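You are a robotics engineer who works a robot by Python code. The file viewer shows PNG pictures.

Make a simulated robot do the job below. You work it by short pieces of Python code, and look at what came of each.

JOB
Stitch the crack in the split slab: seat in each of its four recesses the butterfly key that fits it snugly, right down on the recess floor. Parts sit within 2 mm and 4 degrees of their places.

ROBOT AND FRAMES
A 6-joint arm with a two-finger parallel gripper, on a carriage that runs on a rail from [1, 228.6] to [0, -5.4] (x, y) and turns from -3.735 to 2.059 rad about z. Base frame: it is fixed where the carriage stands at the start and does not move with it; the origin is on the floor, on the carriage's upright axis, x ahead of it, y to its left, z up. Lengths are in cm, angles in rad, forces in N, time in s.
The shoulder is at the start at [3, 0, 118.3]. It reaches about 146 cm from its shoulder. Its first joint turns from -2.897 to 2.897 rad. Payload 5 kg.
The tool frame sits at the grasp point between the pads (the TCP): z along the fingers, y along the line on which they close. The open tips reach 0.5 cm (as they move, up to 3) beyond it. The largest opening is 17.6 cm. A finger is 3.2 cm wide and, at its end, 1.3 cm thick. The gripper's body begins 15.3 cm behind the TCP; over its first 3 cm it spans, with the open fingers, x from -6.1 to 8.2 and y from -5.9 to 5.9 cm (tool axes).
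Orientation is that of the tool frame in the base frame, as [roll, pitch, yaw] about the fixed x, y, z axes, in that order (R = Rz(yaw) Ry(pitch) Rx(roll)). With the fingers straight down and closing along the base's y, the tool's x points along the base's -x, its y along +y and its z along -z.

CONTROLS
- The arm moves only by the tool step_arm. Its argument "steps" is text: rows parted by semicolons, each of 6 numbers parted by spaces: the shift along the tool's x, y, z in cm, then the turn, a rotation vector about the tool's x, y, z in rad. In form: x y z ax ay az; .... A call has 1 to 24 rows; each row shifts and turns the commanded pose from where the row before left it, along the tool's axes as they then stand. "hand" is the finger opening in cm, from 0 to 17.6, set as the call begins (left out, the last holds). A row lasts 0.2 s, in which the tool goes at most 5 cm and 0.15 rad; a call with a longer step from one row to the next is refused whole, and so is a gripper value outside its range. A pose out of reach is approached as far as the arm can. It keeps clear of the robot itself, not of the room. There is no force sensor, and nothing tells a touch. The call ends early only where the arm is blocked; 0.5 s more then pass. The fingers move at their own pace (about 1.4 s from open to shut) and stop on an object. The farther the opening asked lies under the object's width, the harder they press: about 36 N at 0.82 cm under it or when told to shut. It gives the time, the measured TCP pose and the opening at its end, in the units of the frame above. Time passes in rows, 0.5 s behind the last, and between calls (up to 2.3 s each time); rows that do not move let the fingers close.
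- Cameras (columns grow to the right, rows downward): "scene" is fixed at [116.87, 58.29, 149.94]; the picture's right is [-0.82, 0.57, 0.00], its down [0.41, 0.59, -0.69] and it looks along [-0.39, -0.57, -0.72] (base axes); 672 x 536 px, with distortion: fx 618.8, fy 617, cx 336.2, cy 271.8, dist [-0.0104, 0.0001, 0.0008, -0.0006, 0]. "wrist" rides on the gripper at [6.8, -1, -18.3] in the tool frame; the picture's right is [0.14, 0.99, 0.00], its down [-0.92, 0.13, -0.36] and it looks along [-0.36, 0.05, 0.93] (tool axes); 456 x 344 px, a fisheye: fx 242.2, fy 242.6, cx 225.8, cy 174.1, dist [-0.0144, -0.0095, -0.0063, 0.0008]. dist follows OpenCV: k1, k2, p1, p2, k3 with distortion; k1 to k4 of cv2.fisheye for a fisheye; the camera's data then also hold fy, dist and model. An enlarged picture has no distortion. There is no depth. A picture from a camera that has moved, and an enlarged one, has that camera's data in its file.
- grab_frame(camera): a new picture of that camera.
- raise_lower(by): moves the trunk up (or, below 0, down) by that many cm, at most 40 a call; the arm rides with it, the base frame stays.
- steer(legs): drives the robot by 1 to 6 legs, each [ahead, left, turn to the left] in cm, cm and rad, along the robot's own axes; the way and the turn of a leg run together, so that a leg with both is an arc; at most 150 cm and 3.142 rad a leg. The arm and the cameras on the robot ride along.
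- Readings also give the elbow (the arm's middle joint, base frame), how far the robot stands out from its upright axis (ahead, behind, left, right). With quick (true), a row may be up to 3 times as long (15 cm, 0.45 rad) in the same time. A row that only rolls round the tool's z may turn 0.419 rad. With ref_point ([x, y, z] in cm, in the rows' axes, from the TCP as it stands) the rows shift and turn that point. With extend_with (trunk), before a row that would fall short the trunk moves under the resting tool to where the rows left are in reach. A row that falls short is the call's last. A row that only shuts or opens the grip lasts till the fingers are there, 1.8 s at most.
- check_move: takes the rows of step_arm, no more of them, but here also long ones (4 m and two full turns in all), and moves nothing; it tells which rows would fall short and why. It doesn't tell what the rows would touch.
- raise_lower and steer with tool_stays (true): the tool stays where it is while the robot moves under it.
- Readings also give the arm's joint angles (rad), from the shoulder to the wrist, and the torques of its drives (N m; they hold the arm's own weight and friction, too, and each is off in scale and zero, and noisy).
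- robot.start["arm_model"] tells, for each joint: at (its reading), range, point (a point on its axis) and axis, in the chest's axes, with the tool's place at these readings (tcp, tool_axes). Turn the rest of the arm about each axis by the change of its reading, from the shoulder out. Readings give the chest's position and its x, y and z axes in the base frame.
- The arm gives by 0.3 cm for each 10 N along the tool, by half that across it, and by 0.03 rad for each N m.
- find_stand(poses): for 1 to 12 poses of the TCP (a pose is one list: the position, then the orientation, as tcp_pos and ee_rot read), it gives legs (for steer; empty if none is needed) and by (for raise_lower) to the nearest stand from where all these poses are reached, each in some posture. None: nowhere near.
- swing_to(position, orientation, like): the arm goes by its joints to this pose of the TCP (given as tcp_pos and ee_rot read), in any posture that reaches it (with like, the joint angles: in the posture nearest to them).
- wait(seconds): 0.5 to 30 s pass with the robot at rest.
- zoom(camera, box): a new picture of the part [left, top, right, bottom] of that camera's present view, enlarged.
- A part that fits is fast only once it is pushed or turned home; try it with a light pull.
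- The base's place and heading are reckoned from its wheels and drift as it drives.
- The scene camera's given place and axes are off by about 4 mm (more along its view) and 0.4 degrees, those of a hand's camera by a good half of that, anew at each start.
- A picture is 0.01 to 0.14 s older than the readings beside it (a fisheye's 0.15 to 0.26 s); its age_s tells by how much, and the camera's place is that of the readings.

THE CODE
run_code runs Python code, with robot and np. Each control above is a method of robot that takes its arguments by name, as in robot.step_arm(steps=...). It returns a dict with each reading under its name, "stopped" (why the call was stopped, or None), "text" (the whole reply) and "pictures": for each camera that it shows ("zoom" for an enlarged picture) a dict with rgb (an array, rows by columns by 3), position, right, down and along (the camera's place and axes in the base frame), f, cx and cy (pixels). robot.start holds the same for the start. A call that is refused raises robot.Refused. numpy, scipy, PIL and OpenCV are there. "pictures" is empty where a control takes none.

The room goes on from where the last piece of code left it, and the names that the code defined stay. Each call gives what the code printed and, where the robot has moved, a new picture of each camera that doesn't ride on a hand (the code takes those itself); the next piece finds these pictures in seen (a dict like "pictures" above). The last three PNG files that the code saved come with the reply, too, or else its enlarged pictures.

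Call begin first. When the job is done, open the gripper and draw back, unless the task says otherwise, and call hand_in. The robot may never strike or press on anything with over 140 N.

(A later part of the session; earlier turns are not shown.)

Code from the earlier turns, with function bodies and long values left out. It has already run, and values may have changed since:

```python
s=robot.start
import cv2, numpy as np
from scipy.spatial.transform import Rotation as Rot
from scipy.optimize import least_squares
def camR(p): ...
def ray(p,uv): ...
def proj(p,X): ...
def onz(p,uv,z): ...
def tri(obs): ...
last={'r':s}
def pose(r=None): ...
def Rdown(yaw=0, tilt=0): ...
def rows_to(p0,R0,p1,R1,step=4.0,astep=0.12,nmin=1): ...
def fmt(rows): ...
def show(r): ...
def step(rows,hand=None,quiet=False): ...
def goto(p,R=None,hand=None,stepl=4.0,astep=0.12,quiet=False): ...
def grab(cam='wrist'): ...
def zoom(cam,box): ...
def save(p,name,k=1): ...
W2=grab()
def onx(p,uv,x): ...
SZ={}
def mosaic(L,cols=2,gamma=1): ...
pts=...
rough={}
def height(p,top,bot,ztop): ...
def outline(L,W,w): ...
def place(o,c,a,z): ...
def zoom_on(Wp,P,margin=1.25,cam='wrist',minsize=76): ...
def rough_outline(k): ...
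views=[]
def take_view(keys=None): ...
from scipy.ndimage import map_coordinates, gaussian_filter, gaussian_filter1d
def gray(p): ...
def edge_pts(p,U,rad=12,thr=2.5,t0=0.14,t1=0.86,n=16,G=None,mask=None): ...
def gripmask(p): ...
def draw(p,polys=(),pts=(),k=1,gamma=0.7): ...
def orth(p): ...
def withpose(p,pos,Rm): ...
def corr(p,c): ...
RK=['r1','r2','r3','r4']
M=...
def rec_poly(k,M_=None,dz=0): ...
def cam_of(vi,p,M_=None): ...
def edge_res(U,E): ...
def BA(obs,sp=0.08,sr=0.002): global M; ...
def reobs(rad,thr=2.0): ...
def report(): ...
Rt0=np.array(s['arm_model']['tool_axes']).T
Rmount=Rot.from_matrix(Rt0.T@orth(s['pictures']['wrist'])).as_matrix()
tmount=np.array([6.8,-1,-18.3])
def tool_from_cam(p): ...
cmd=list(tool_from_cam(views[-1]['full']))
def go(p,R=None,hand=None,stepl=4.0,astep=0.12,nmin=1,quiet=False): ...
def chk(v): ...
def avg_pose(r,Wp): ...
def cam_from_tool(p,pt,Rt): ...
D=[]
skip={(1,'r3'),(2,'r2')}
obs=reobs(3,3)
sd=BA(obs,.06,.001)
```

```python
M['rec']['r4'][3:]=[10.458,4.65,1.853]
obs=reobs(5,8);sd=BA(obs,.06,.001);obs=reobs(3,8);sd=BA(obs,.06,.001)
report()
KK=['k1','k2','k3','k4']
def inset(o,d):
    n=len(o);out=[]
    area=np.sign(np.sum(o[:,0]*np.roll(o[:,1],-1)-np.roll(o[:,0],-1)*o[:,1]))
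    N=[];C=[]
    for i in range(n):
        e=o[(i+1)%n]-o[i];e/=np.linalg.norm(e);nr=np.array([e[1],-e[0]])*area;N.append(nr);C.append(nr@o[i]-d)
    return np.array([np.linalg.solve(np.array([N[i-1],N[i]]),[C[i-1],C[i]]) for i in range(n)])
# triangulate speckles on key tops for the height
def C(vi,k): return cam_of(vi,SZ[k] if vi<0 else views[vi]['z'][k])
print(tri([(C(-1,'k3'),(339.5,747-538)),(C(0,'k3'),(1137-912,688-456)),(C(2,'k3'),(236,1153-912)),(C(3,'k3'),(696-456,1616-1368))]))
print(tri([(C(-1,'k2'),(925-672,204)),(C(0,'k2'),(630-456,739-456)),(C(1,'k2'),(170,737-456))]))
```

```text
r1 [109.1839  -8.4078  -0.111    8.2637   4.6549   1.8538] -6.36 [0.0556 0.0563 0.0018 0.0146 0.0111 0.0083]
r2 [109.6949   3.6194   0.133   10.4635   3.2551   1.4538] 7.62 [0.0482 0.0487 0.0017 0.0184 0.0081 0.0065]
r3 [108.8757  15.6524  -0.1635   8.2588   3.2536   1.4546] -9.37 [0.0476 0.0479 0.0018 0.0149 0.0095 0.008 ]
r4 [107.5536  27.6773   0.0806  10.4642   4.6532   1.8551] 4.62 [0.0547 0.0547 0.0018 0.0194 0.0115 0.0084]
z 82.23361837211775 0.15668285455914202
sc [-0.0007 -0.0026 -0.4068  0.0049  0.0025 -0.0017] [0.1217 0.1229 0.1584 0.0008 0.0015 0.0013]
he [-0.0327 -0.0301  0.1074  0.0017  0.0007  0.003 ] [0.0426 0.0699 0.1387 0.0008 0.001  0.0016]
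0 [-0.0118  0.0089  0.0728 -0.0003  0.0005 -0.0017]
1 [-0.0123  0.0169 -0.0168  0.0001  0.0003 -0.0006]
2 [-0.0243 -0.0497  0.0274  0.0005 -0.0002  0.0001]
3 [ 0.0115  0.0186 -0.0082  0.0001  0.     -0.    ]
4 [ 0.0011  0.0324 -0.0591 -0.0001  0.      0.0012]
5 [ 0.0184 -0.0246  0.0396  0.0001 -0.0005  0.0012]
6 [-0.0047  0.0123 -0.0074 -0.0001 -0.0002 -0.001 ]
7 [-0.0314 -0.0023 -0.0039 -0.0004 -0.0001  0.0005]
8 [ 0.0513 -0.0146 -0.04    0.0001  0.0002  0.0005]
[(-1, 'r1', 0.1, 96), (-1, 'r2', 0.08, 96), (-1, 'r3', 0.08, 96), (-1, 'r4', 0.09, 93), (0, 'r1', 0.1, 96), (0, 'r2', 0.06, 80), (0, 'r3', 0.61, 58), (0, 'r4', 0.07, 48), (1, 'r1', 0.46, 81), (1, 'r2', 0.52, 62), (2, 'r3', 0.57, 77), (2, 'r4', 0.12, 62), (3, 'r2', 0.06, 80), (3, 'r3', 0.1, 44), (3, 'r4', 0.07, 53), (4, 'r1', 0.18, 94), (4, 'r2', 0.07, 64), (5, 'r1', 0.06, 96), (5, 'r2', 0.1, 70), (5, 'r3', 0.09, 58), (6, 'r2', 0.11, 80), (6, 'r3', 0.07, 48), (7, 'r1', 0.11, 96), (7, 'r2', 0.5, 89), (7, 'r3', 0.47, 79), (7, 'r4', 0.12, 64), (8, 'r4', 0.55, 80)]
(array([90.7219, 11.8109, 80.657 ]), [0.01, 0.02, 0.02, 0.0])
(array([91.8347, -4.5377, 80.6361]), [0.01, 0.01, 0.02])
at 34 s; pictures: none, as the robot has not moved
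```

```python
KM={'ztop':80.65,'H':2.8,'c':0.12}
key={}
for k in KK:
    P=onz(C(-1,k),pts[k],80.55);e=np.linalg.norm(P-np.roll(P,-1,0),axis=1)
    ax=(P[2]+P[3]-P[0]-P[1])/2;a=(np.arctan2(ax[1],ax[0])+np.pi/2)%np.pi-np.pi/2
    print(k,P.mean(0),np.degrees(a),e)
    key[k]=np.r_[P.mean(0)[:2],a,max(e),min(e),1.7 if min(e)>4 else 1.3]
def key_rings(dims,km):
    o=outline(*dims);oi=inset(o,km['c'])
    return [np.c_[oi,np.zeros(6)],np.c_[o,np.full(6,-km['c'])],np.c_[o,np.full(6,km['c']-km['H'])],np.c_[oi,np.full(6,-km['H'])]]
def key_world(q,km):
    R=Rot.from_euler('z',q[2]);return [R.apply(r_)+[q[0],q[1],km['ztop']] for r_ in key_rings(q[3:6],km)]
def sil_lines(p,rings):
    Us=[proj(p,r_) for r_ in rings];U=Us[1]
    area=np.sign(np.sum(U[:,0]*np.roll(U[:,1],-1)-np.roll(U[:,0],-1)*U[:,1]));out=[]
    for i in range(6):
        j=(i+1)%6;d=U[j]-U[i];d/=np.linalg.norm(d);nr=np.array([d[1],-d[0]])*area
        m=int(np.argmax([((u[i]+u[j])/2)@nr for u in Us]))
        out.append((m,Us[m][i],Us[m][j],nr))
    return out
def line_pts(img,a,b,nr,rad,thr,t0=0.15,t1=0.85,n=16,mask=None,first=False):
    d=(b-a)/np.linalg.norm(b-a);s_=np.arange(rad+1,-rad-1.01,-0.25);L=[]
    for t in np.linspace(t0,t1,n):
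        c=a+(b-a)*t;Q=c+s_[:,None]*nr
        if Q.min()<3 or Q[:,0].max()>img.shape[1]-4 or Q[:,1].max()>img.shape[0]-4: continue
        if mask is not None and mask[Q[:,1].round().astype(int),Q[:,0].round().astype(int)].any(): continue
        pr=np.mean([map_coordinates(img,(Q+o*d).T[::-1],order=1) for o in (-2,-1,0,1,2)],0)
        g=-gaussian_filter1d(pr,2,order=1)*4
        idx=[j for j in range(3,len(g)-3) if g[j]>thr and g[j]>=g[j-1] and g[j]>g[j+1]]
        if not idx: continue
        j=idx[0] if first else max(idx,key=lambda j:g[j]);o=0.5*(g[j-1]-g[j+1])/(g[j-1]-2*g[j]+g[j+1])
        L.append(c+(s_[j]-0.25*o)*nr)
    L=np.array(L).reshape(-1,2)
    if len(L)>=5:
        x=(L-a)@d;y=(L-a)@nr;best=None
        for i1 in range(len(L)):
            for i2 in range(i1+2,len(L)):
                e=np.abs(y-(y[i1]+(x-x[i1])*(y[i2]-y[i1])/(x[i2]-x[i1])));m=e<0.6
                if best is None or m.sum()>best.sum(): best=m
        L=L[best]
    return L if len(L)>=5 else L[:0]
def keyobs(rad,thr=4):
    o=[]
    for vi,v in [(-1,{'z':SZ})]+list(enumerate(views)):
        for k in v['z']:
            if k[0]!='k': continue
            p=C(vi,k);G=gaussian_filter(p['rgb'][...,1].astype(float),0.6);mk=gripmask(p) if vi>=0 else None
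            sl=sil_lines(p,key_world(key[k],KM))
            o.append((vi,k,p,[line_pts(G,a,b,nr,rad,thr,mask=mk,first=True) if m<2 else np.zeros((0,2)) for m,a,b,nr in sl]))
    return o
def sil_res(p,rings,E):
    out=[]
    for (m,a,b,nr),L in zip(sil_lines(p,rings),E):
        d=(b-a)/np.linalg.norm(b-a);n_=np.array([d[1],-d[0]]);n_*=np.sign(n_@nr)
        out.append((L-a)@n_)
    return np.concatenate(out)
def fitkeys(ko):
    def f(x):
        km={'ztop':x[24],'H':KM['H'],'c':x[25]}
        e=np.concatenate([sil_res(p,key_world(x[6*KK.index(k):6*KK.index(k)+6],km),E) for vi,k,p,E in ko])/0.5
        return np.r_[np.sign(e)*np.sqrt(np.log1p(e*e))*0.6,(x[24]-80.65)/0.02,(x[25]-0.12)/0.05]
    sol=least_squares(f,np.r_[np.concatenate([key[k] for k in KK]),KM['ztop'],KM['c']],x_scale=0.1,max_nfev=60)
    for i,k in enumerate(KK): key[k]=sol.x[6*i:6*i+6]
    KM['ztop'],KM['c']=sol.x[24:26]
for rad in (8,5,3):
    ko=keyobs(rad);fitkeys(ko)
print(key,KM)
print([(vi,k,round(float(np.sqrt(np.mean(sil_res(p,key_world(key[k],KM),E)**2))),2),sum(map(len,E))) for vi,k,p,E in ko])
save(mosaic([draw(p,[proj(p,r_) for r_ in key_world(key[k],KM)],E) for vi,k,p,E in ko if vi<0],cols=2),'a.png')
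save(mosaic([draw(p,[proj(p,r_) for r_ in key_world(key[k],KM)[:2]],E) for vi,k,p,E in ko if vi>0][:12],cols=4),'b.png')
```

```text
k1 [ 91.2692 -14.6232  80.55  ] 6.222065915475687 [2.8997 8.023  3.0742 8.1179]
k2 [90.7503 -2.2085 80.55  ] -71.1468594878049 [ 4.4573 10.3464  4.4291 10.2709]
k3 [91.2428 12.4447 80.55  ] 61.537272401453976 [4.5158 8.1245 4.506  8.1178]
k4 [92.7187 31.7706 80.55  ] -71.59011230497386 [ 3.1375 10.3235  3.057  10.2583]
{'k1': array([ 91.4118, -15.8214,   0.1263,   8.2053,   0.9067,  -0.9067]), 'k2': array([90.655 , -2.2935, -1.2429, 10.3581,  4.4746,  1.6563]), 'k3': array([91.1739, 12.3619,  1.0612,  8.1899,  4.5093,  1.5095]), 'k4': array([92.6824, 31.7429, -1.253 , 10.4408,  3.1928,  1.3614])} {'ztop': np.float64(80.64085426420327), 'H': 2.8, 'c': np.float64(0.20461830948678997)}
[(-1, 'k1', 0.61, 44), (-1, 'k2', 0.58, 47), (-1, 'k3', 1.1, 22), (-1, 'k4', 0.35, 48), (0, 'k1', 0.44, 27), (0, 'k2', 0.87, 48), (0, 'k3', 1.95, 32), (0, 'k4', 0.57, 21), (1, 'k1', 1.41, 63), (1, 'k2', 1.28, 58), (2, 'k3', 0.95, 20), (2, 'k4', 0.09, 16), (3, 'k3', 0.41, 35), (3, 'k4', 0.16, 36), (4, 'k1', 0.73, 64), (4, 'k2', 1.02, 51), (4, 'k3', 0.43, 35), (5, 'k1', 0.23, 48), (5, 'k2', 0.7, 46), (5, 'k3', 0.41, 32), (8, 'k4', 0.66, 54)]
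at 34 s; pictures: a.png, b.png
```

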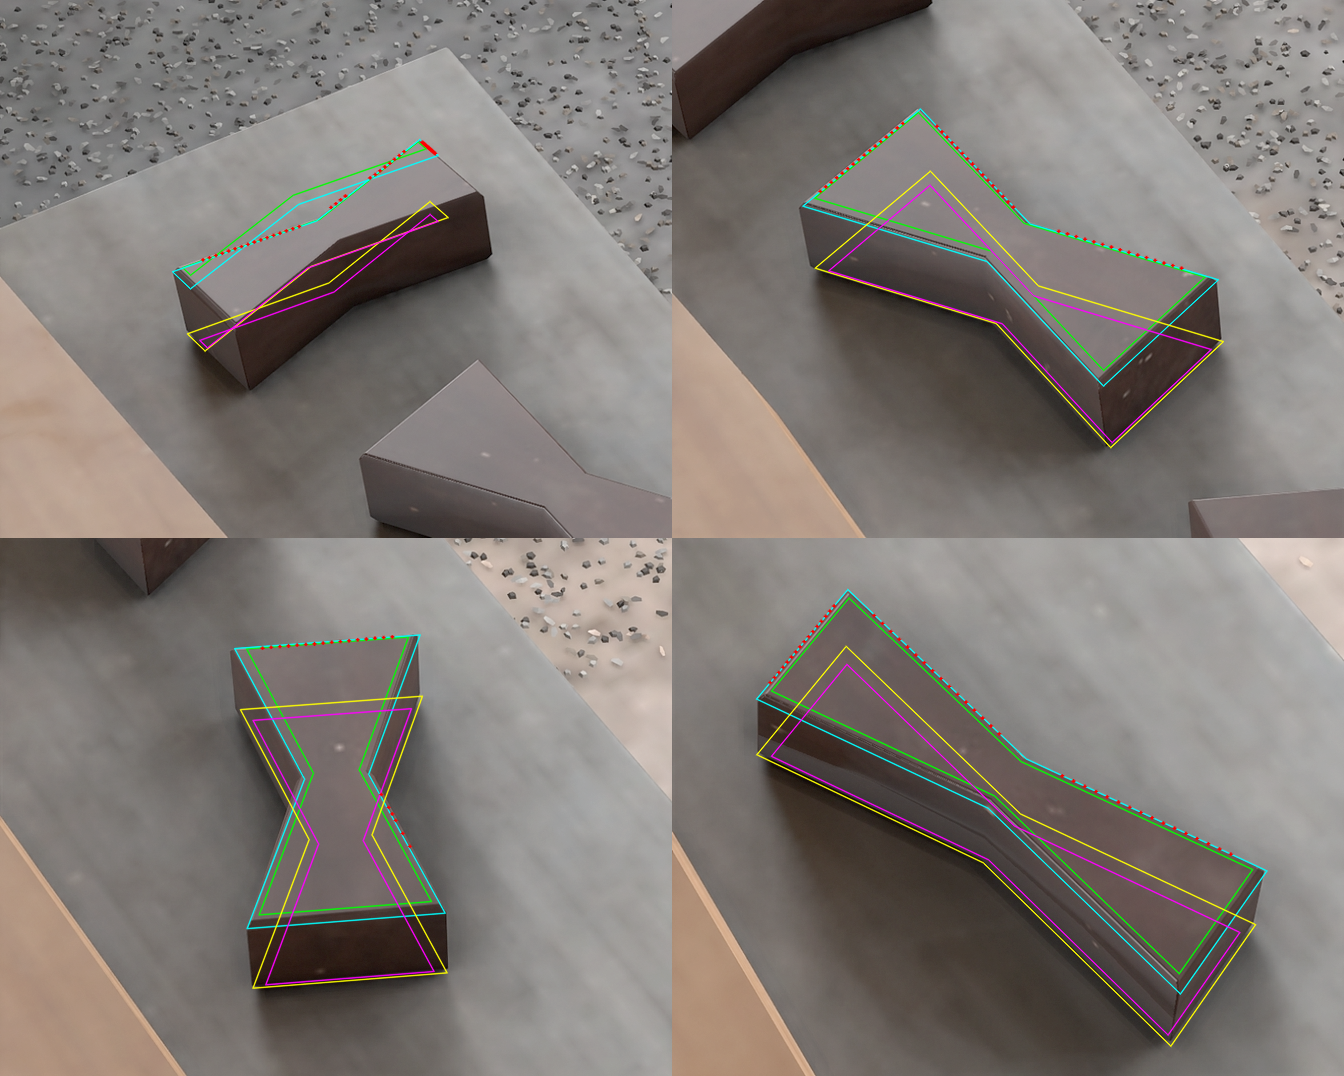

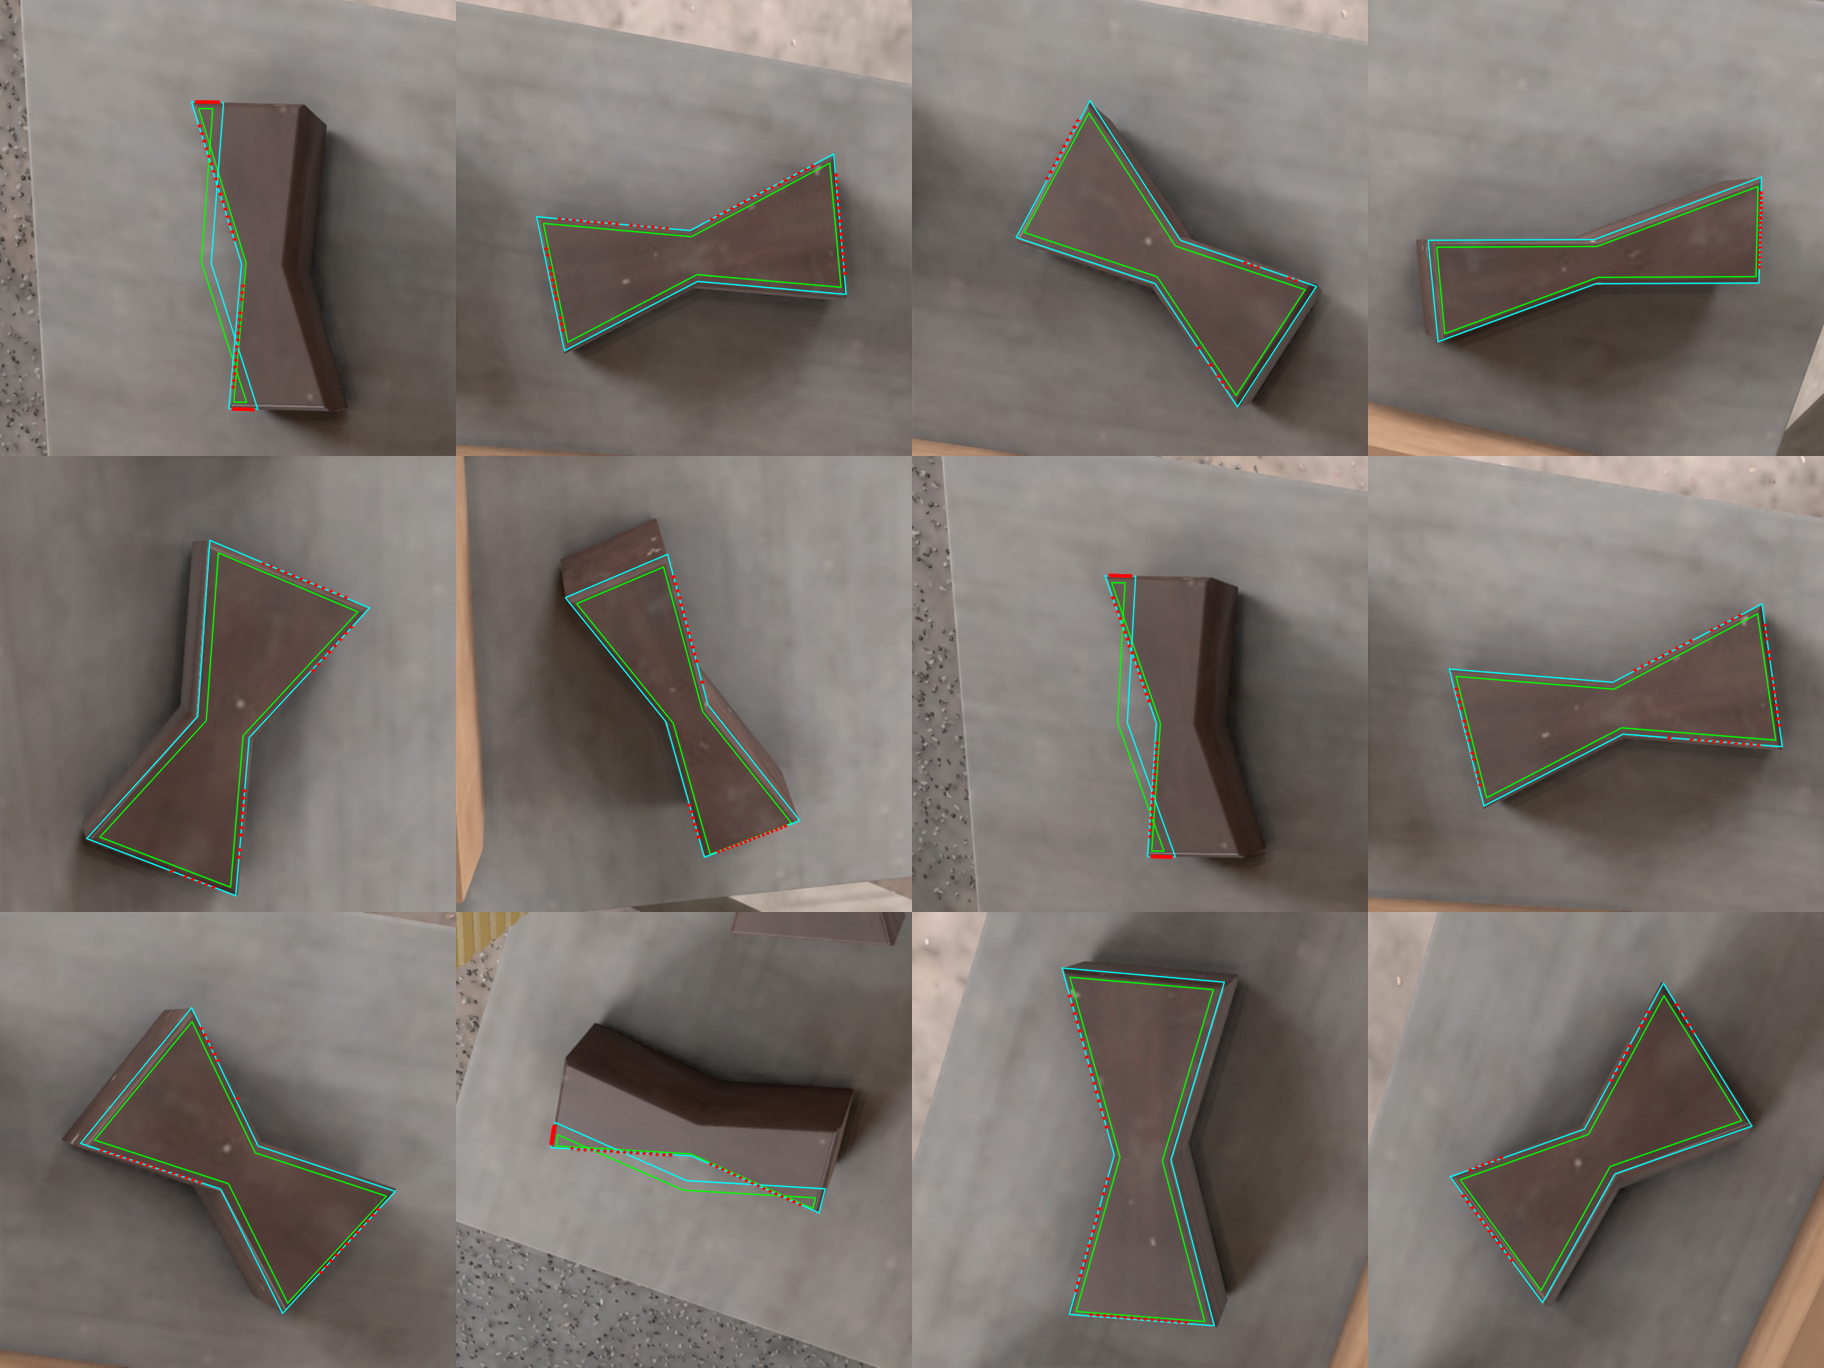

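```python
def big(p,box,k=3,gamma=0.6,lo=0,hi=255):
    a=p['rgb'][box[1]:box[3],box[0]:box[2]].astype(float)
    a=(255*np.clip((a-lo)/(hi-lo),0,1)**gamma).astype(np.uint8)
    return cv2.resize(a,None,fx=k,fy=k,interpolation=cv2.INTER_CUBIC)
save(big(SZ['k3'],(200,80,480,470),3,0.7,0,140),'a.png')
save(big(SZ['k1'],(150,120,520,410),3,0.7,0,160),'b.png')
save(big(SZ['k4'],(60,30,620,520),2,0.7,0,140),'c.png')
```

```text
at 34 s; pictures: a.png, b.png, c.png
```

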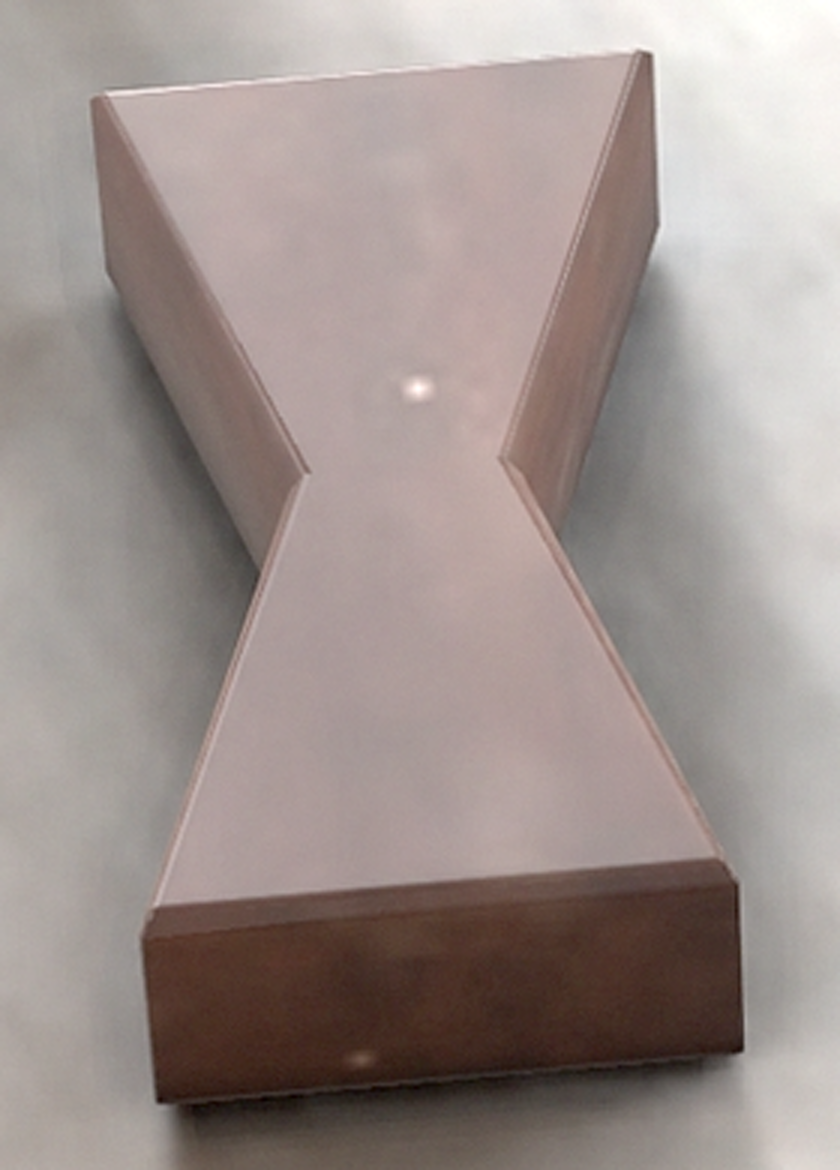

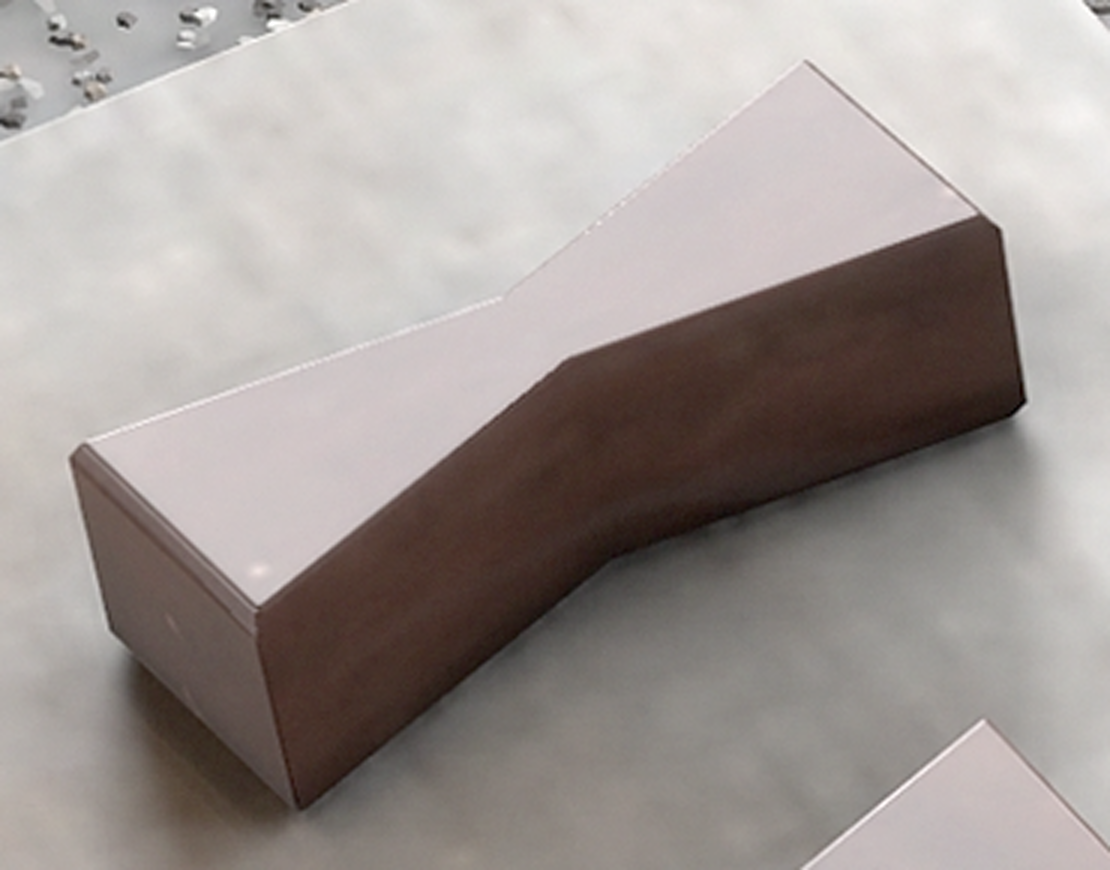

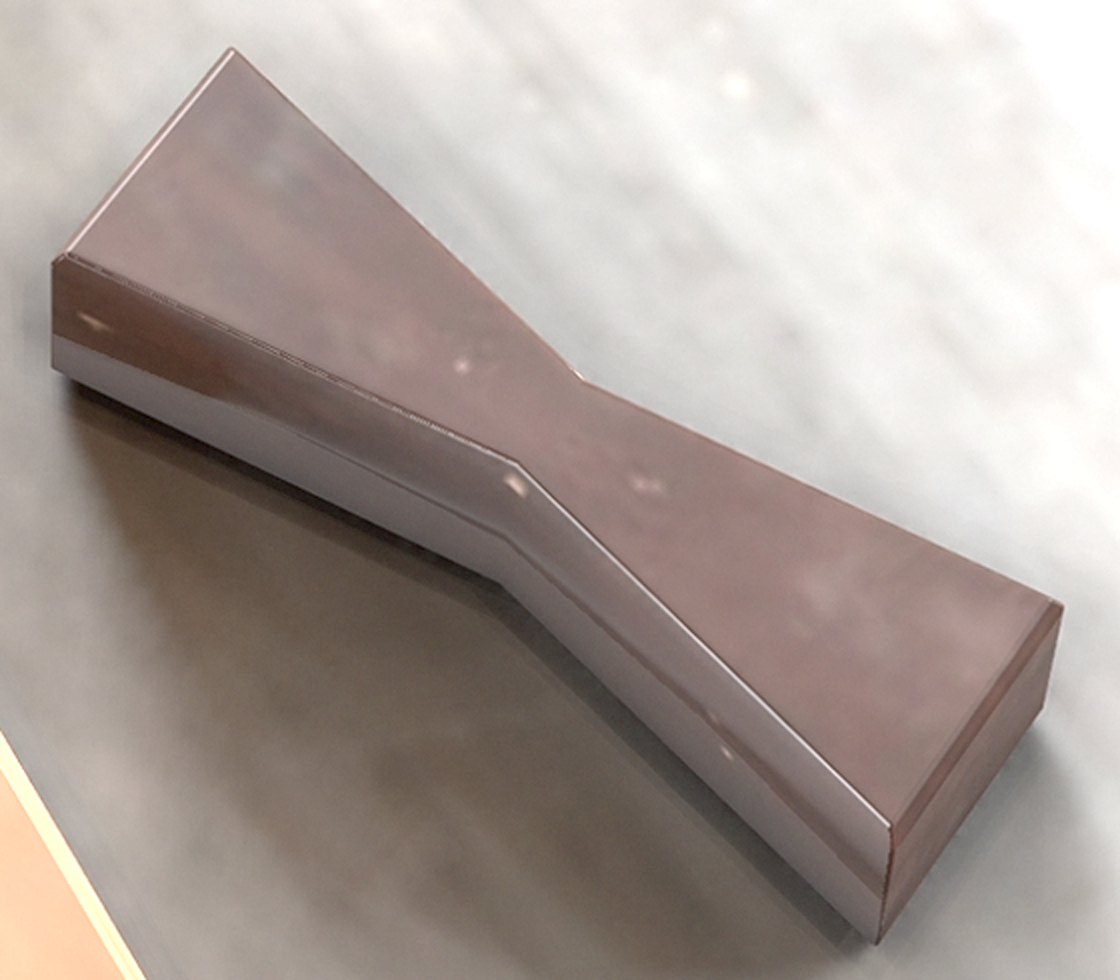

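```python
def unb(L,org,k): return (np.array(L,float)+.5)/k-.5+org
V={'k3':[unb(L,(200,80),3) for L in ([(106,94),(637,52),(501,459),(720,857),(154,906),(310,473)],[(91,100),(653,54),(739,880),(142,938)],[(107,270),(659,225),(744,1050),(159,1102)])],
'k1':[unb(L,(150,120),3) for L in ([(87,442),(503,297),(806,60),(980,214),(568,357),(258,607)],[(70,459),(1001,230),(257,632)],[(110,630),(1027,402),(301,810),(612,557)])],
'k4':[unb(L,(60,30),2) for L in ([(68,252),(232,47),(583,378),(1050,598),(890,826),(513,460)],[(52,263),(1063,605),(892,845)],[(52,366),(1043,707),(877,945),(500,584)])]}
init={'k1':[91.27,-14.65,.11,8.15,3.1,1.3],'k3':[91.2,12.4,1.07,8.15,4.5,1.7],'k4':[92.7,31.75,-1.25,10.35,3.1,1.3]}
for k in V:
    p=C(-1,k)
    def rings(x):
        q=x[:6]
        return [place(outline(*x[6:9]),q,q[2],80.65),place(outline(*q[3:6]),q,q[2],80.65-x[9]),place(outline(*q[3:6]),q,q[2],80.65-x[10])]
    x0=np.r_[init[k],np.array(init[k][3:])*.96,.2,2.6]
    idx=[np.argmin(np.linalg.norm(v_[:,None]-proj(p,r_)[None],axis=2),1) for v_,r_ in zip(V[k],rings(x0))]
    f=lambda x:np.r_[np.concatenate([(proj(p,r_)[i]-v_).ravel() for v_,r_,i in zip(V[k],rings(x),idx)]),(x[5]-x0[5])*.01]
    sol=least_squares(f,x0);print(k,sol.x,np.abs(sol.fun).max(),np.std(sol.fun))
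```

```text
k3 [91.2281 12.3928  1.0735  8.1422  4.5404  1.7     7.9046  4.2919  1.4948  0.1867  2.4094] 0.9541779016856253 0.3548621978149163
k1 [ 91.2939 -14.6471   0.1243   8.1489   3.1293   1.3561   7.917    2.8629   1.0777   0.1864   2.4281] 1.3055632220499547 0.5837819979534897
k4 [92.7    31.7345 -1.2529 10.3656  3.1308  1.3994 10.1515  2.9451  1.1737  0.2042  2.4507] 1.8002324011008568 0.7484043918784928
at 34 s; pictures: none, as the robot has not moved
```

```python
KD={'k1':(8.14,3.13,1.33),'k2':(10.34,4.53,1.73),'k3':(8.14,4.53,1.73),'k4':(10.34,3.13,1.33)}
go([95,20,97],Rdown(0.0,0),hand=3.0)
robot.wait(seconds=1.0)
v=take_view(['r3']);chk(v)
Sc=grab('scene')
pt,Rt=avg_pose(v['r'],v['full'])
u=proj(corr(Sc,M['sc']),[pt+[0,0,-1.5]])[0];print(u,v['r']['finger_gap'])
FZ=zoom('scene',[u[0]-56,u[1]-45,u[0]+56,u[1]+45])
u=proj(v['full'],[pt+[0,0,-1.0]])[0];print(u)
FW=zoom('wrist',[u[0]-45,u[1]-45,u[0]+45,u[1]+45])
save(mosaic([FZ,FW],gamma=.8),'a.png');save(v['full'],'w.png',2);save(views[7]['full'],'b.png',2)
```

```text
t 35.4 cmd [95. 20. 97.] tcp-cmd [-0.01 -0.37  0.07] [ 0.0146 -0.007   0.0026] gap 2.87 None
9 cam in tool [  6.913   -0.9061 -18.2784] [-0.304  -0.2637  1.4167] ['r3']
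   camtool-cmd [-0.06 -0.17  0.06] [0.0059 0.0018 0.0033]
[300.0803 327.6929] 2.97
[225.6224 168.0983]
at 37 s; pictures: scene, a.png, w.png, b.png
```

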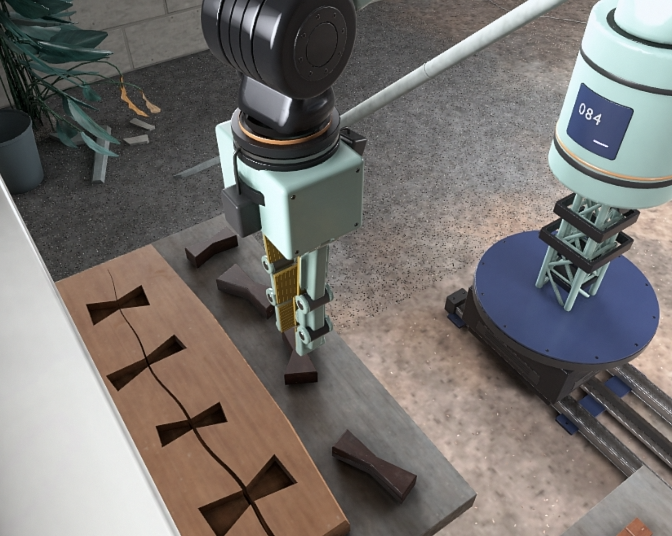

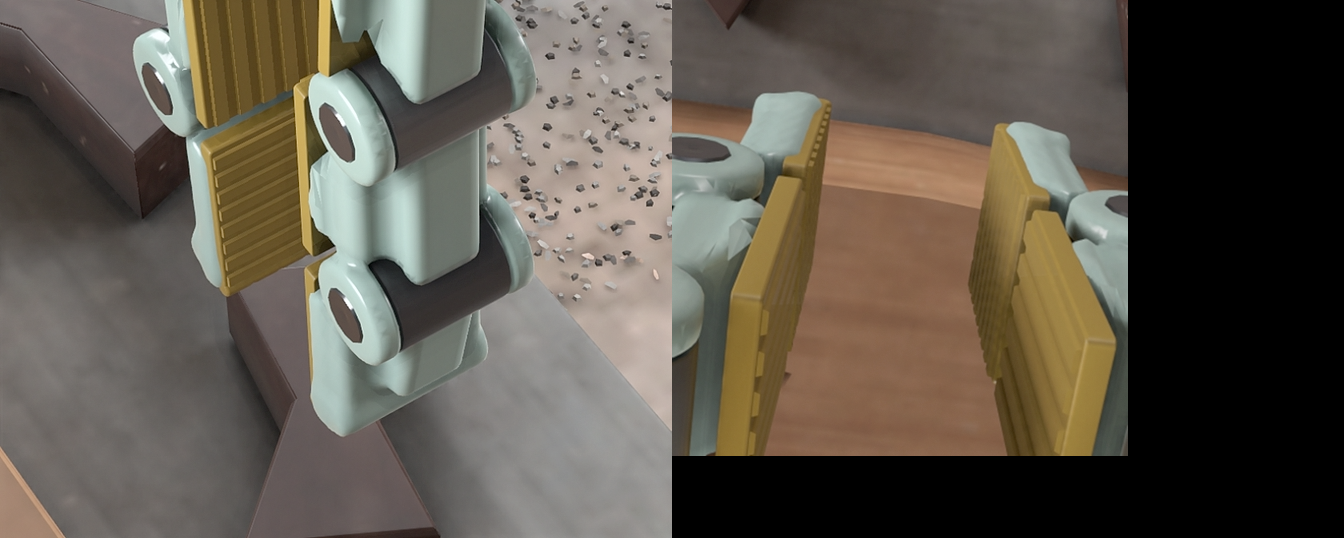

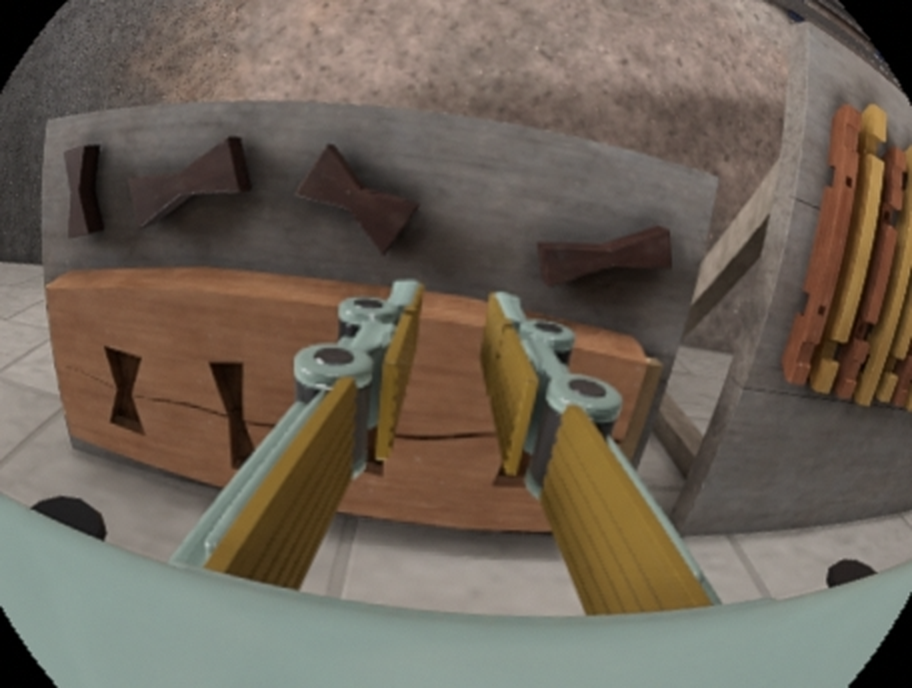

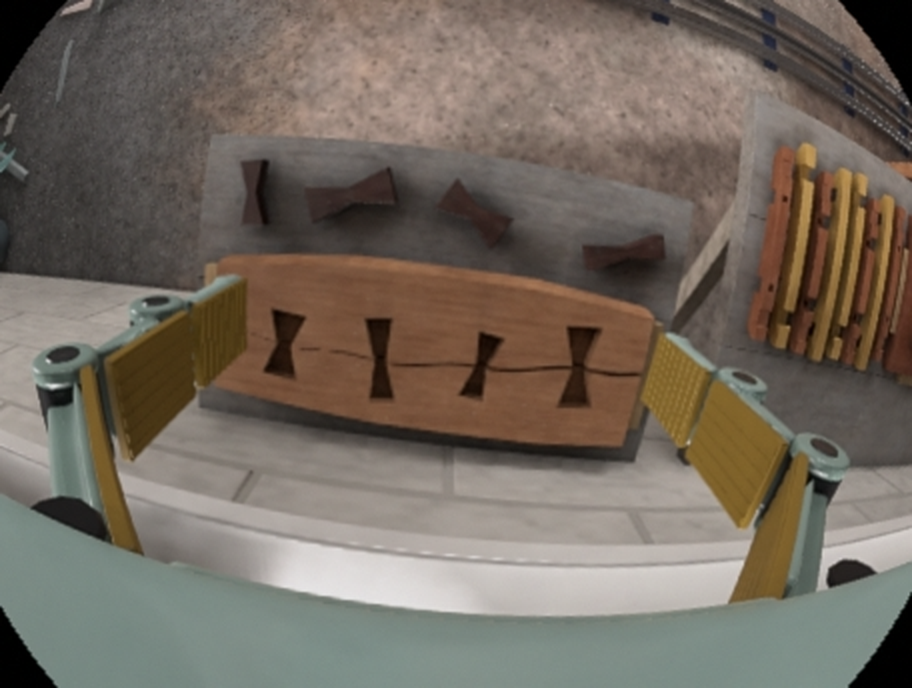

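```python
def hit_tool(p,uv,pt,Rt,axis,val):
    o=Rt.inv().apply(p['position']-pt);d=Rt.inv().apply(ray(p,uv));return o+d*((val-o[axis])/d[:,axis])[:,None]
pt,Rt=avg_pose(views[9]['r'],views[9]['full'])
fz=corr(FZ,M['sc']);fw=corr(cam_from_tool(FW,pt,Rt),M['he'])
print('scene tip y',hit_tool(fz,[(229,295),(212,150)],pt,Rt,1,-1.485))
print('scene tip x',hit_tool(fz,[(229,295),(345,435)],pt,Rt,0,-1.6))
print('wrist tip',hit_tool(fw,[(831-672,101),(995-672,126)],pt,Rt,0,1.6),hit_tool(fw,[(969-672,287)],pt,Rt,0,-1.6))
sc=corr(Sc,M['sc'])
print('box',hit_tool(sc,[(243,236),(224,191),(241,207),(227,222)],pt,Rt,0,-6.1),'body',hit_tool(sc,[(291,259),(287,175),(362,222)],pt,Rt,1,5.9))
# sill
c7=corr(cam_from_tool(views[7]['full'],*views[7]['tool']),M['he'])
for x in (116.4,120,124):
    print(x,'v7',onx(c7,[(225,271),(225,277)],x)[:,2],'W2',onx(corr(W2,M['he']),[(225,159),(225,171)],x)[:,2])
print('scene sill',onz(sc,[(0,180),(180,536)],108))
# recess depth
print(tri([(C(8,'r4'),(1566-1368,1120-912)),(C(2,'r4'),(1559-1368,666-456))]))
print(height(C(-1,'r4'),(1165-672,591-538),(1169-672,632-538),M['z']),height(C(6,'r2'),(674-456,871-456),(687-456,826-456),M['z']),height(C(6,'r3'),(1130-912,853-456),(1124-912,805-456),M['z']))
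```

```text
scene tip y [[-1.5842 -1.485   2.7236]
 [-1.6316 -1.485  -1.5624]]
scene tip x [[-1.6    -1.4538  2.6806]
 [-1.6     2.7019  2.597 ]]
wrist tip [[ 1.6    -1.5084  2.9   ]
 [ 1.6     1.4658  2.6615]] [[-1.6     1.5061  2.787 ]]
box [[ -6.1      1.9039 -17.1317]
 [ -6.1     -0.6943 -20.364 ]
 [ -6.1      2.3594 -20.6701]
 [ -6.1     -1.1868 -16.5348]] body [[ -3.783    5.9    -16.2538]
 [ -3.587    5.9    -24.9768]
 [  3.7053   5.9    -16.6892]]
116.4 v7 [105.7933 107.3364] W2 [105.2688 108.2156]
120 v7 [101.2155 102.9867] W2 [104.0822 107.222 ]
124 v7 [96.1291 98.1537] W2 [102.7638 106.1179]
scene sill [[116.2325  -8.3165 108.    ]
 [116.319   39.2549 108.    ]]
(array([107.0391,  26.6717,  81.2997]), [0.01, 0.01])
(np.float64(1.7099999999999937), np.float64(1.7605264962080416)) (np.float64(1.6400000000000006), np.float64(1.016643037221523)) (np.float64(1.5999999999999943), np.float64(0.39326750729474175))
at 37 s; pictures: none, as the robot has not moved
```

```python
KM={'ztop':80.65,'H':2.6,'c':0.12,'ch':0.19}
def key_rings(dims,km=KM):
    o=outline(*dims);oi=inset(o,km['c'])
    return [np.c_[oi,np.zeros(6)],np.c_[o,np.full(6,-km['ch'])],np.c_[o,np.full(6,km['ch']-km['H'])],np.c_[oi,np.full(6,-km['H'])]]
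key={'k1':np.r_[91.294,-14.647,0.1243,KD['k1']],'k2':np.r_[90.7,-2.25,-1.243,KD['k2']],'k3':np.r_[91.228,12.393,1.0735,KD['k3']],'k4':np.r_[92.7,31.7345,-1.2529,KD['k4']]}
for rad in (5,3):
    ko=keyobs(rad,4)
    for k in KK:
        def f(x):
            e=np.concatenate([sil_res(p,key_world(np.r_[x,KD[k]],KM),E) for vi,kk,p,E in ko if kk==k])/0.5
            return np.sign(e)*np.sqrt(np.log1p(e*e))
        key[k][:3]=least_squares(f,key[k][:3],x_scale=[.1,.1,.01]).x
print(key)
print([(vi,k,round(float(np.mean(sil_res(p,key_world(key[k],KM),E))),2),round(float(np.std(sil_res(p,key_world(key[k],KM),E))),2),sum(map(len,E))) for vi,k,p,E in ko])
save(mosaic([draw(p,[proj(p,r_) for r_ in key_world(key[k],KM)],E) for vi,k,p,E in ko if vi<0],cols=2),'a.png')
save(mosaic([draw(p,[proj(p,r_) for r_ in key_world(key[k],KM)[:2]],E) for vi,k,p,E in ko if vi>0][:8],cols=4),'b.png')
```

```text
{'k1': array([ 91.2414, -14.6812,   0.1348,   8.14  ,   3.13  ,   1.33  ]), 'k2': array([90.6827, -2.2574, -1.2406, 10.34  ,  4.53  ,  1.73  ]), 'k3': array([91.2059, 12.3181,  1.0552,  8.14  ,  4.53  ,  1.73  ]), 'k4': array([92.6621, 31.7614, -1.2547, 10.34  ,  3.13  ,  1.33  ])}
[(-1, 'k1', -0.72, 0.52, 43), (-1, 'k2', -0.43, 0.35, 48), (-1, 'k3', -1.69, 1.27, 21), (-1, 'k4', 0.6, 1.76, 48), (0, 'k1', 0.56, 0.33, 27), (0, 'k2', -0.85, 1.47, 45), (0, 'k3', -0.72, 0.81, 16), (0, 'k4', -0.15, 0.28, 21), (1, 'k1', -0.9, 1.06, 57), (1, 'k2', -0.47, 0.76, 58), (2, 'k3', -0.67, 1.53, 25), (2, 'k4', 0.42, 0.08, 16), (3, 'k3', 0.12, 0.8, 36), (3, 'k4', -0.33, 0.87, 36), (4, 'k1', 0.39, 0.64, 55), (4, 'k2', -0.76, 0.81, 57), (4, 'k3', -0.54, 1.49, 29), (5, 'k1', 0.1, 0.34, 48), (5, 'k2', -0.18, 0.29, 46), (5, 'k3', 0.22, 0.72, 31), (8, 'k4', 0.27, 1.42, 58)]
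at 37 s; pictures: a.png, b.png
```

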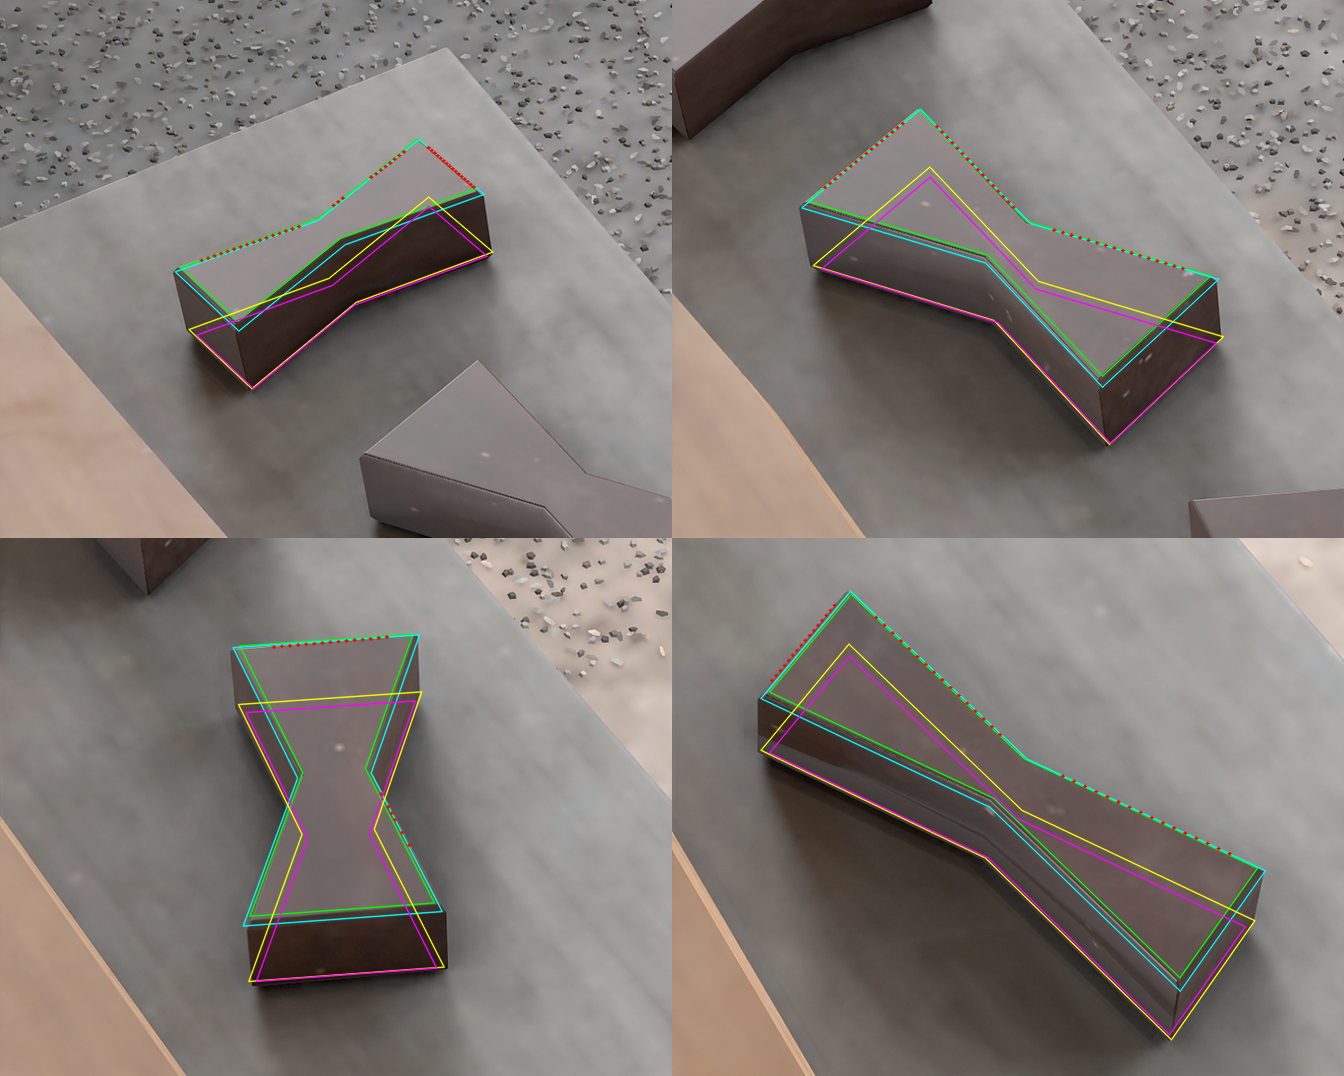

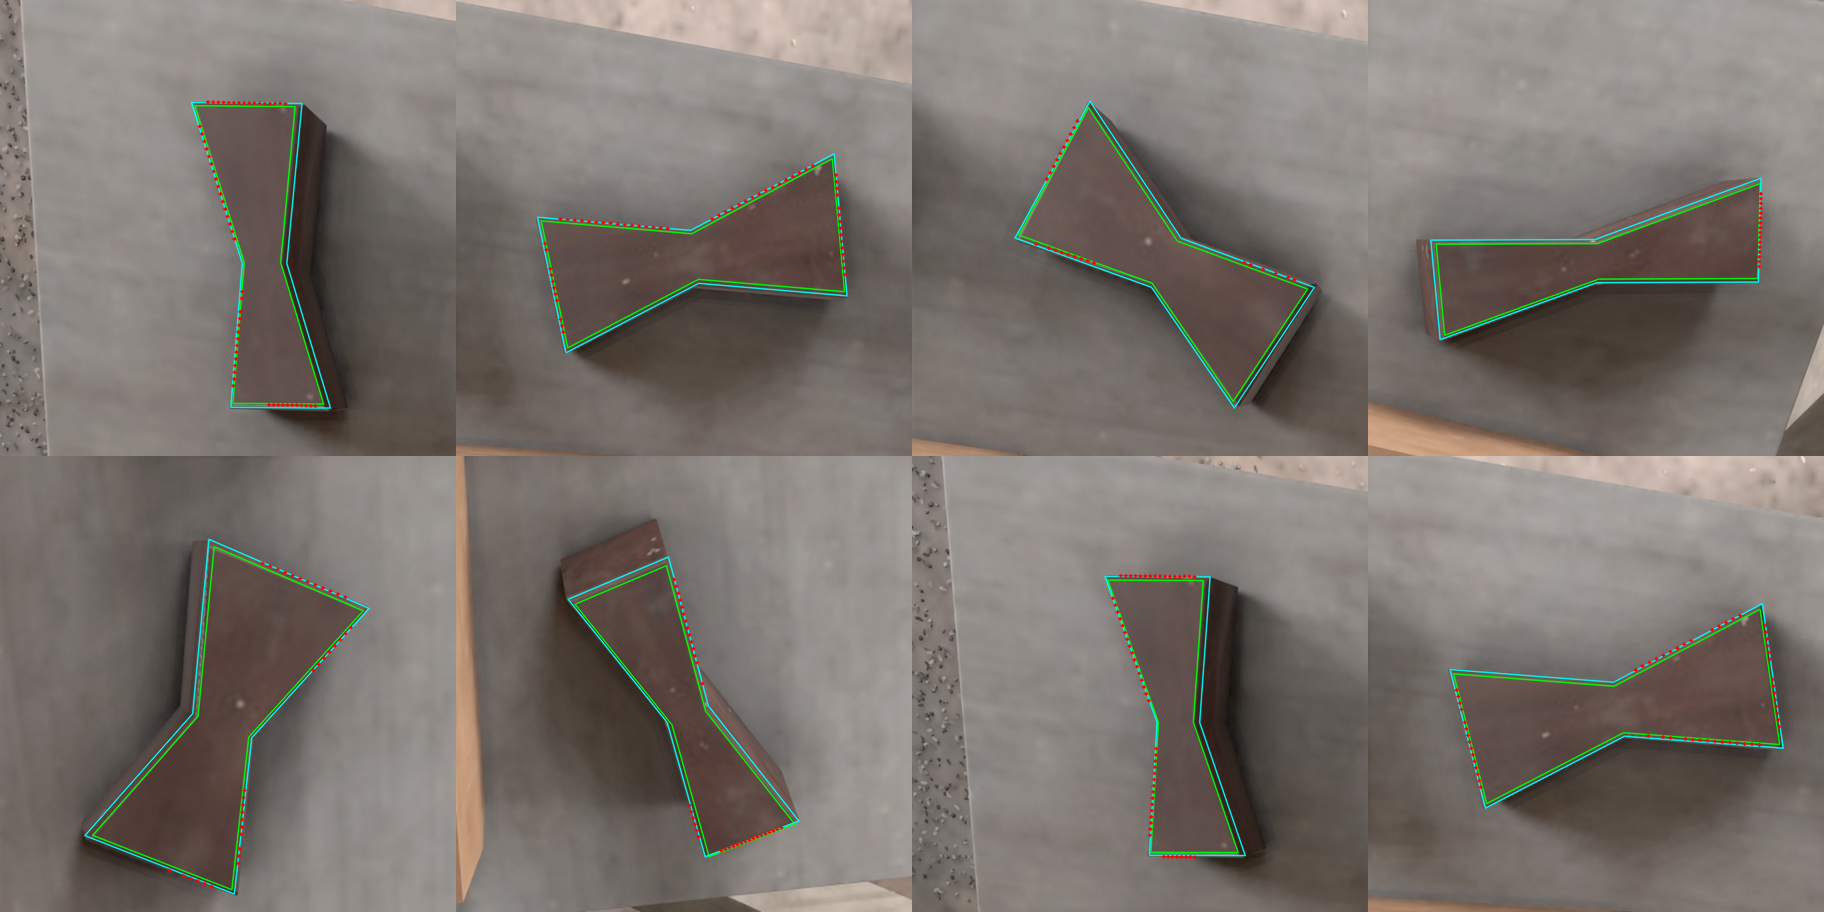

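```python
key={'k1':np.r_[91.28,-14.65,0.1243,KD['k1']],'k2':np.r_[90.70,-2.24,-1.2415,KD['k2']],'k3':np.r_[91.225,12.38,1.0735,KD['k3']],'k4':np.r_[92.69,31.735,-1.2529,KD['k4']]}
LEAN=-0.09
Gt=np.array([0,0,2.32])
def grasp_pose(k,up=0):
    q=key[k];R=Rdown(q[2],LEAN);return np.array([q[0],q[1],KM['ztop']-0.62+up])-R.apply(Gt),R
def wcam(p,pt,Rt): return corr(cam_from_tool(p,pt,Rt),M['he'])
def gripmask(p):
    a=gaussian_filter(p['rgb'].astype(float),(1,1,0));R_,G_,B_=a[...,0],a[...,1],a[...,2]
    m=((G_-B_)>1.5*(R_-G_)+8)&(R_>30) | (G_>R_+7)
    m=cv2.morphologyEx(m.astype(np.uint8),cv2.MORPH_OPEN,np.ones((3,3),np.uint8))
    return cv2.dilate(m,np.ones((7,7),np.uint8))>0
def locate(recs,settle=1.0,extra_mask=None,verbose=True):
    r=robot.wait(seconds=settle);last['r']=r
    Wp=grab();p0,R0=avg_pose(r,Wp);W_=wcam(Wp,p0,R0)
    zs={}
    for k in recs:
        zz=zoom_on(W_,rec_poly(k))
        if zz is not None: zs[k]=zz
    L={'r':r,'full':Wp,'read':(p0,R0),'zs':zs}
    return refine(L,extra_mask,verbose)
def refine(L,extra_mask=None,verbose=True):
    p0,R0=L['read'];zs=L['zs'];x=np.zeros(6)
    T=lambda x:(p0+x[:3],Rot.from_rotvec(x[3:])*R0)
    for rad in (9,4,2.5):
        E={}
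        for k,p in zs.items():
            c=wcam(p,*T(x));mk=gripmask(p)
            if extra_mask: mk=mk|extra_mask(c,T(x))
            E[k]=edge_pts(p,proj(c,rec_poly(k)),rad=rad,thr=8,mask=mk)
        def f(x):
            e=np.concatenate([np.zeros(0)]+[edge_res(proj(wcam(zs[k],*T(x)),rec_poly(k)),E[k]) for k in zs])/0.5
            return np.r_[np.sign(e)*np.sqrt(np.log1p(e*e))*0.6,x/[.06,.06,.06,.001,.001,.001]]
        sol=least_squares(f,x,x_scale=[.1]*3+[.002]*3);x=sol.x
    L['tool']=T(x);L['E']=E
    if verbose:
        print('loc corr',x.round(4),'n',{k:sum(map(len,E[k])) for k in E},'rms',np.sqrt(np.mean(sol.fun[:-6]**2)).round(2) if len(sol.fun)>6 else None)
        print('  tool-cmd',(L['tool'][0]-cmd[0]).round(3),(L['tool'][1]*cmd[1].inv()).as_rotvec().round(4),'gap',L['r']['finger_gap'])
    return L
p,R=grasp_pose('k1',8);go(p,R,hand=3.8)
p,R=grasp_pose('k1',2.0);go(p,R,stepl=2)
L=locate(['r1','r2'])
def keyview(L,rings,margin=1.15):
    W_=wcam(L['full'],*L['tool']);zz=zoom_on(W_,np.vstack(rings),margin);return wcam(zz,*L['tool'])
kw=key_world(key['k1'],KM);kz=keyview(L,kw)
save(draw(kz,[proj(kz,r_) for r_ in kw[:2]],k=2),'a.png');save(L['full'],'w.png',2)
```

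```text
t 39.1 cmd [ 91.07 -14.68  90.34] tcp-cmd [ 0.04 -0.08 -0.08] [ 0.0157 -0.0001 -0.0003] gap 3.76 None
t 40.2 cmd [ 91.07 -14.68  84.34] tcp-cmd [ 0.07  0.09 -0.17] [ 0.0043  0.0025 -0.0023] gap 3.76 None
loc corr [-0.0568 -0.0302 -0.0363 -0.0002 -0.0002  0.0004] n {'r1': 48, 'r2': 0} rms 0.15
  tool-cmd [ 0.036  0.021 -0.115] [ 0.0041  0.0005 -0.0016] gap 3.76
at 41 s; pictures: scene, a.png, w.png
```

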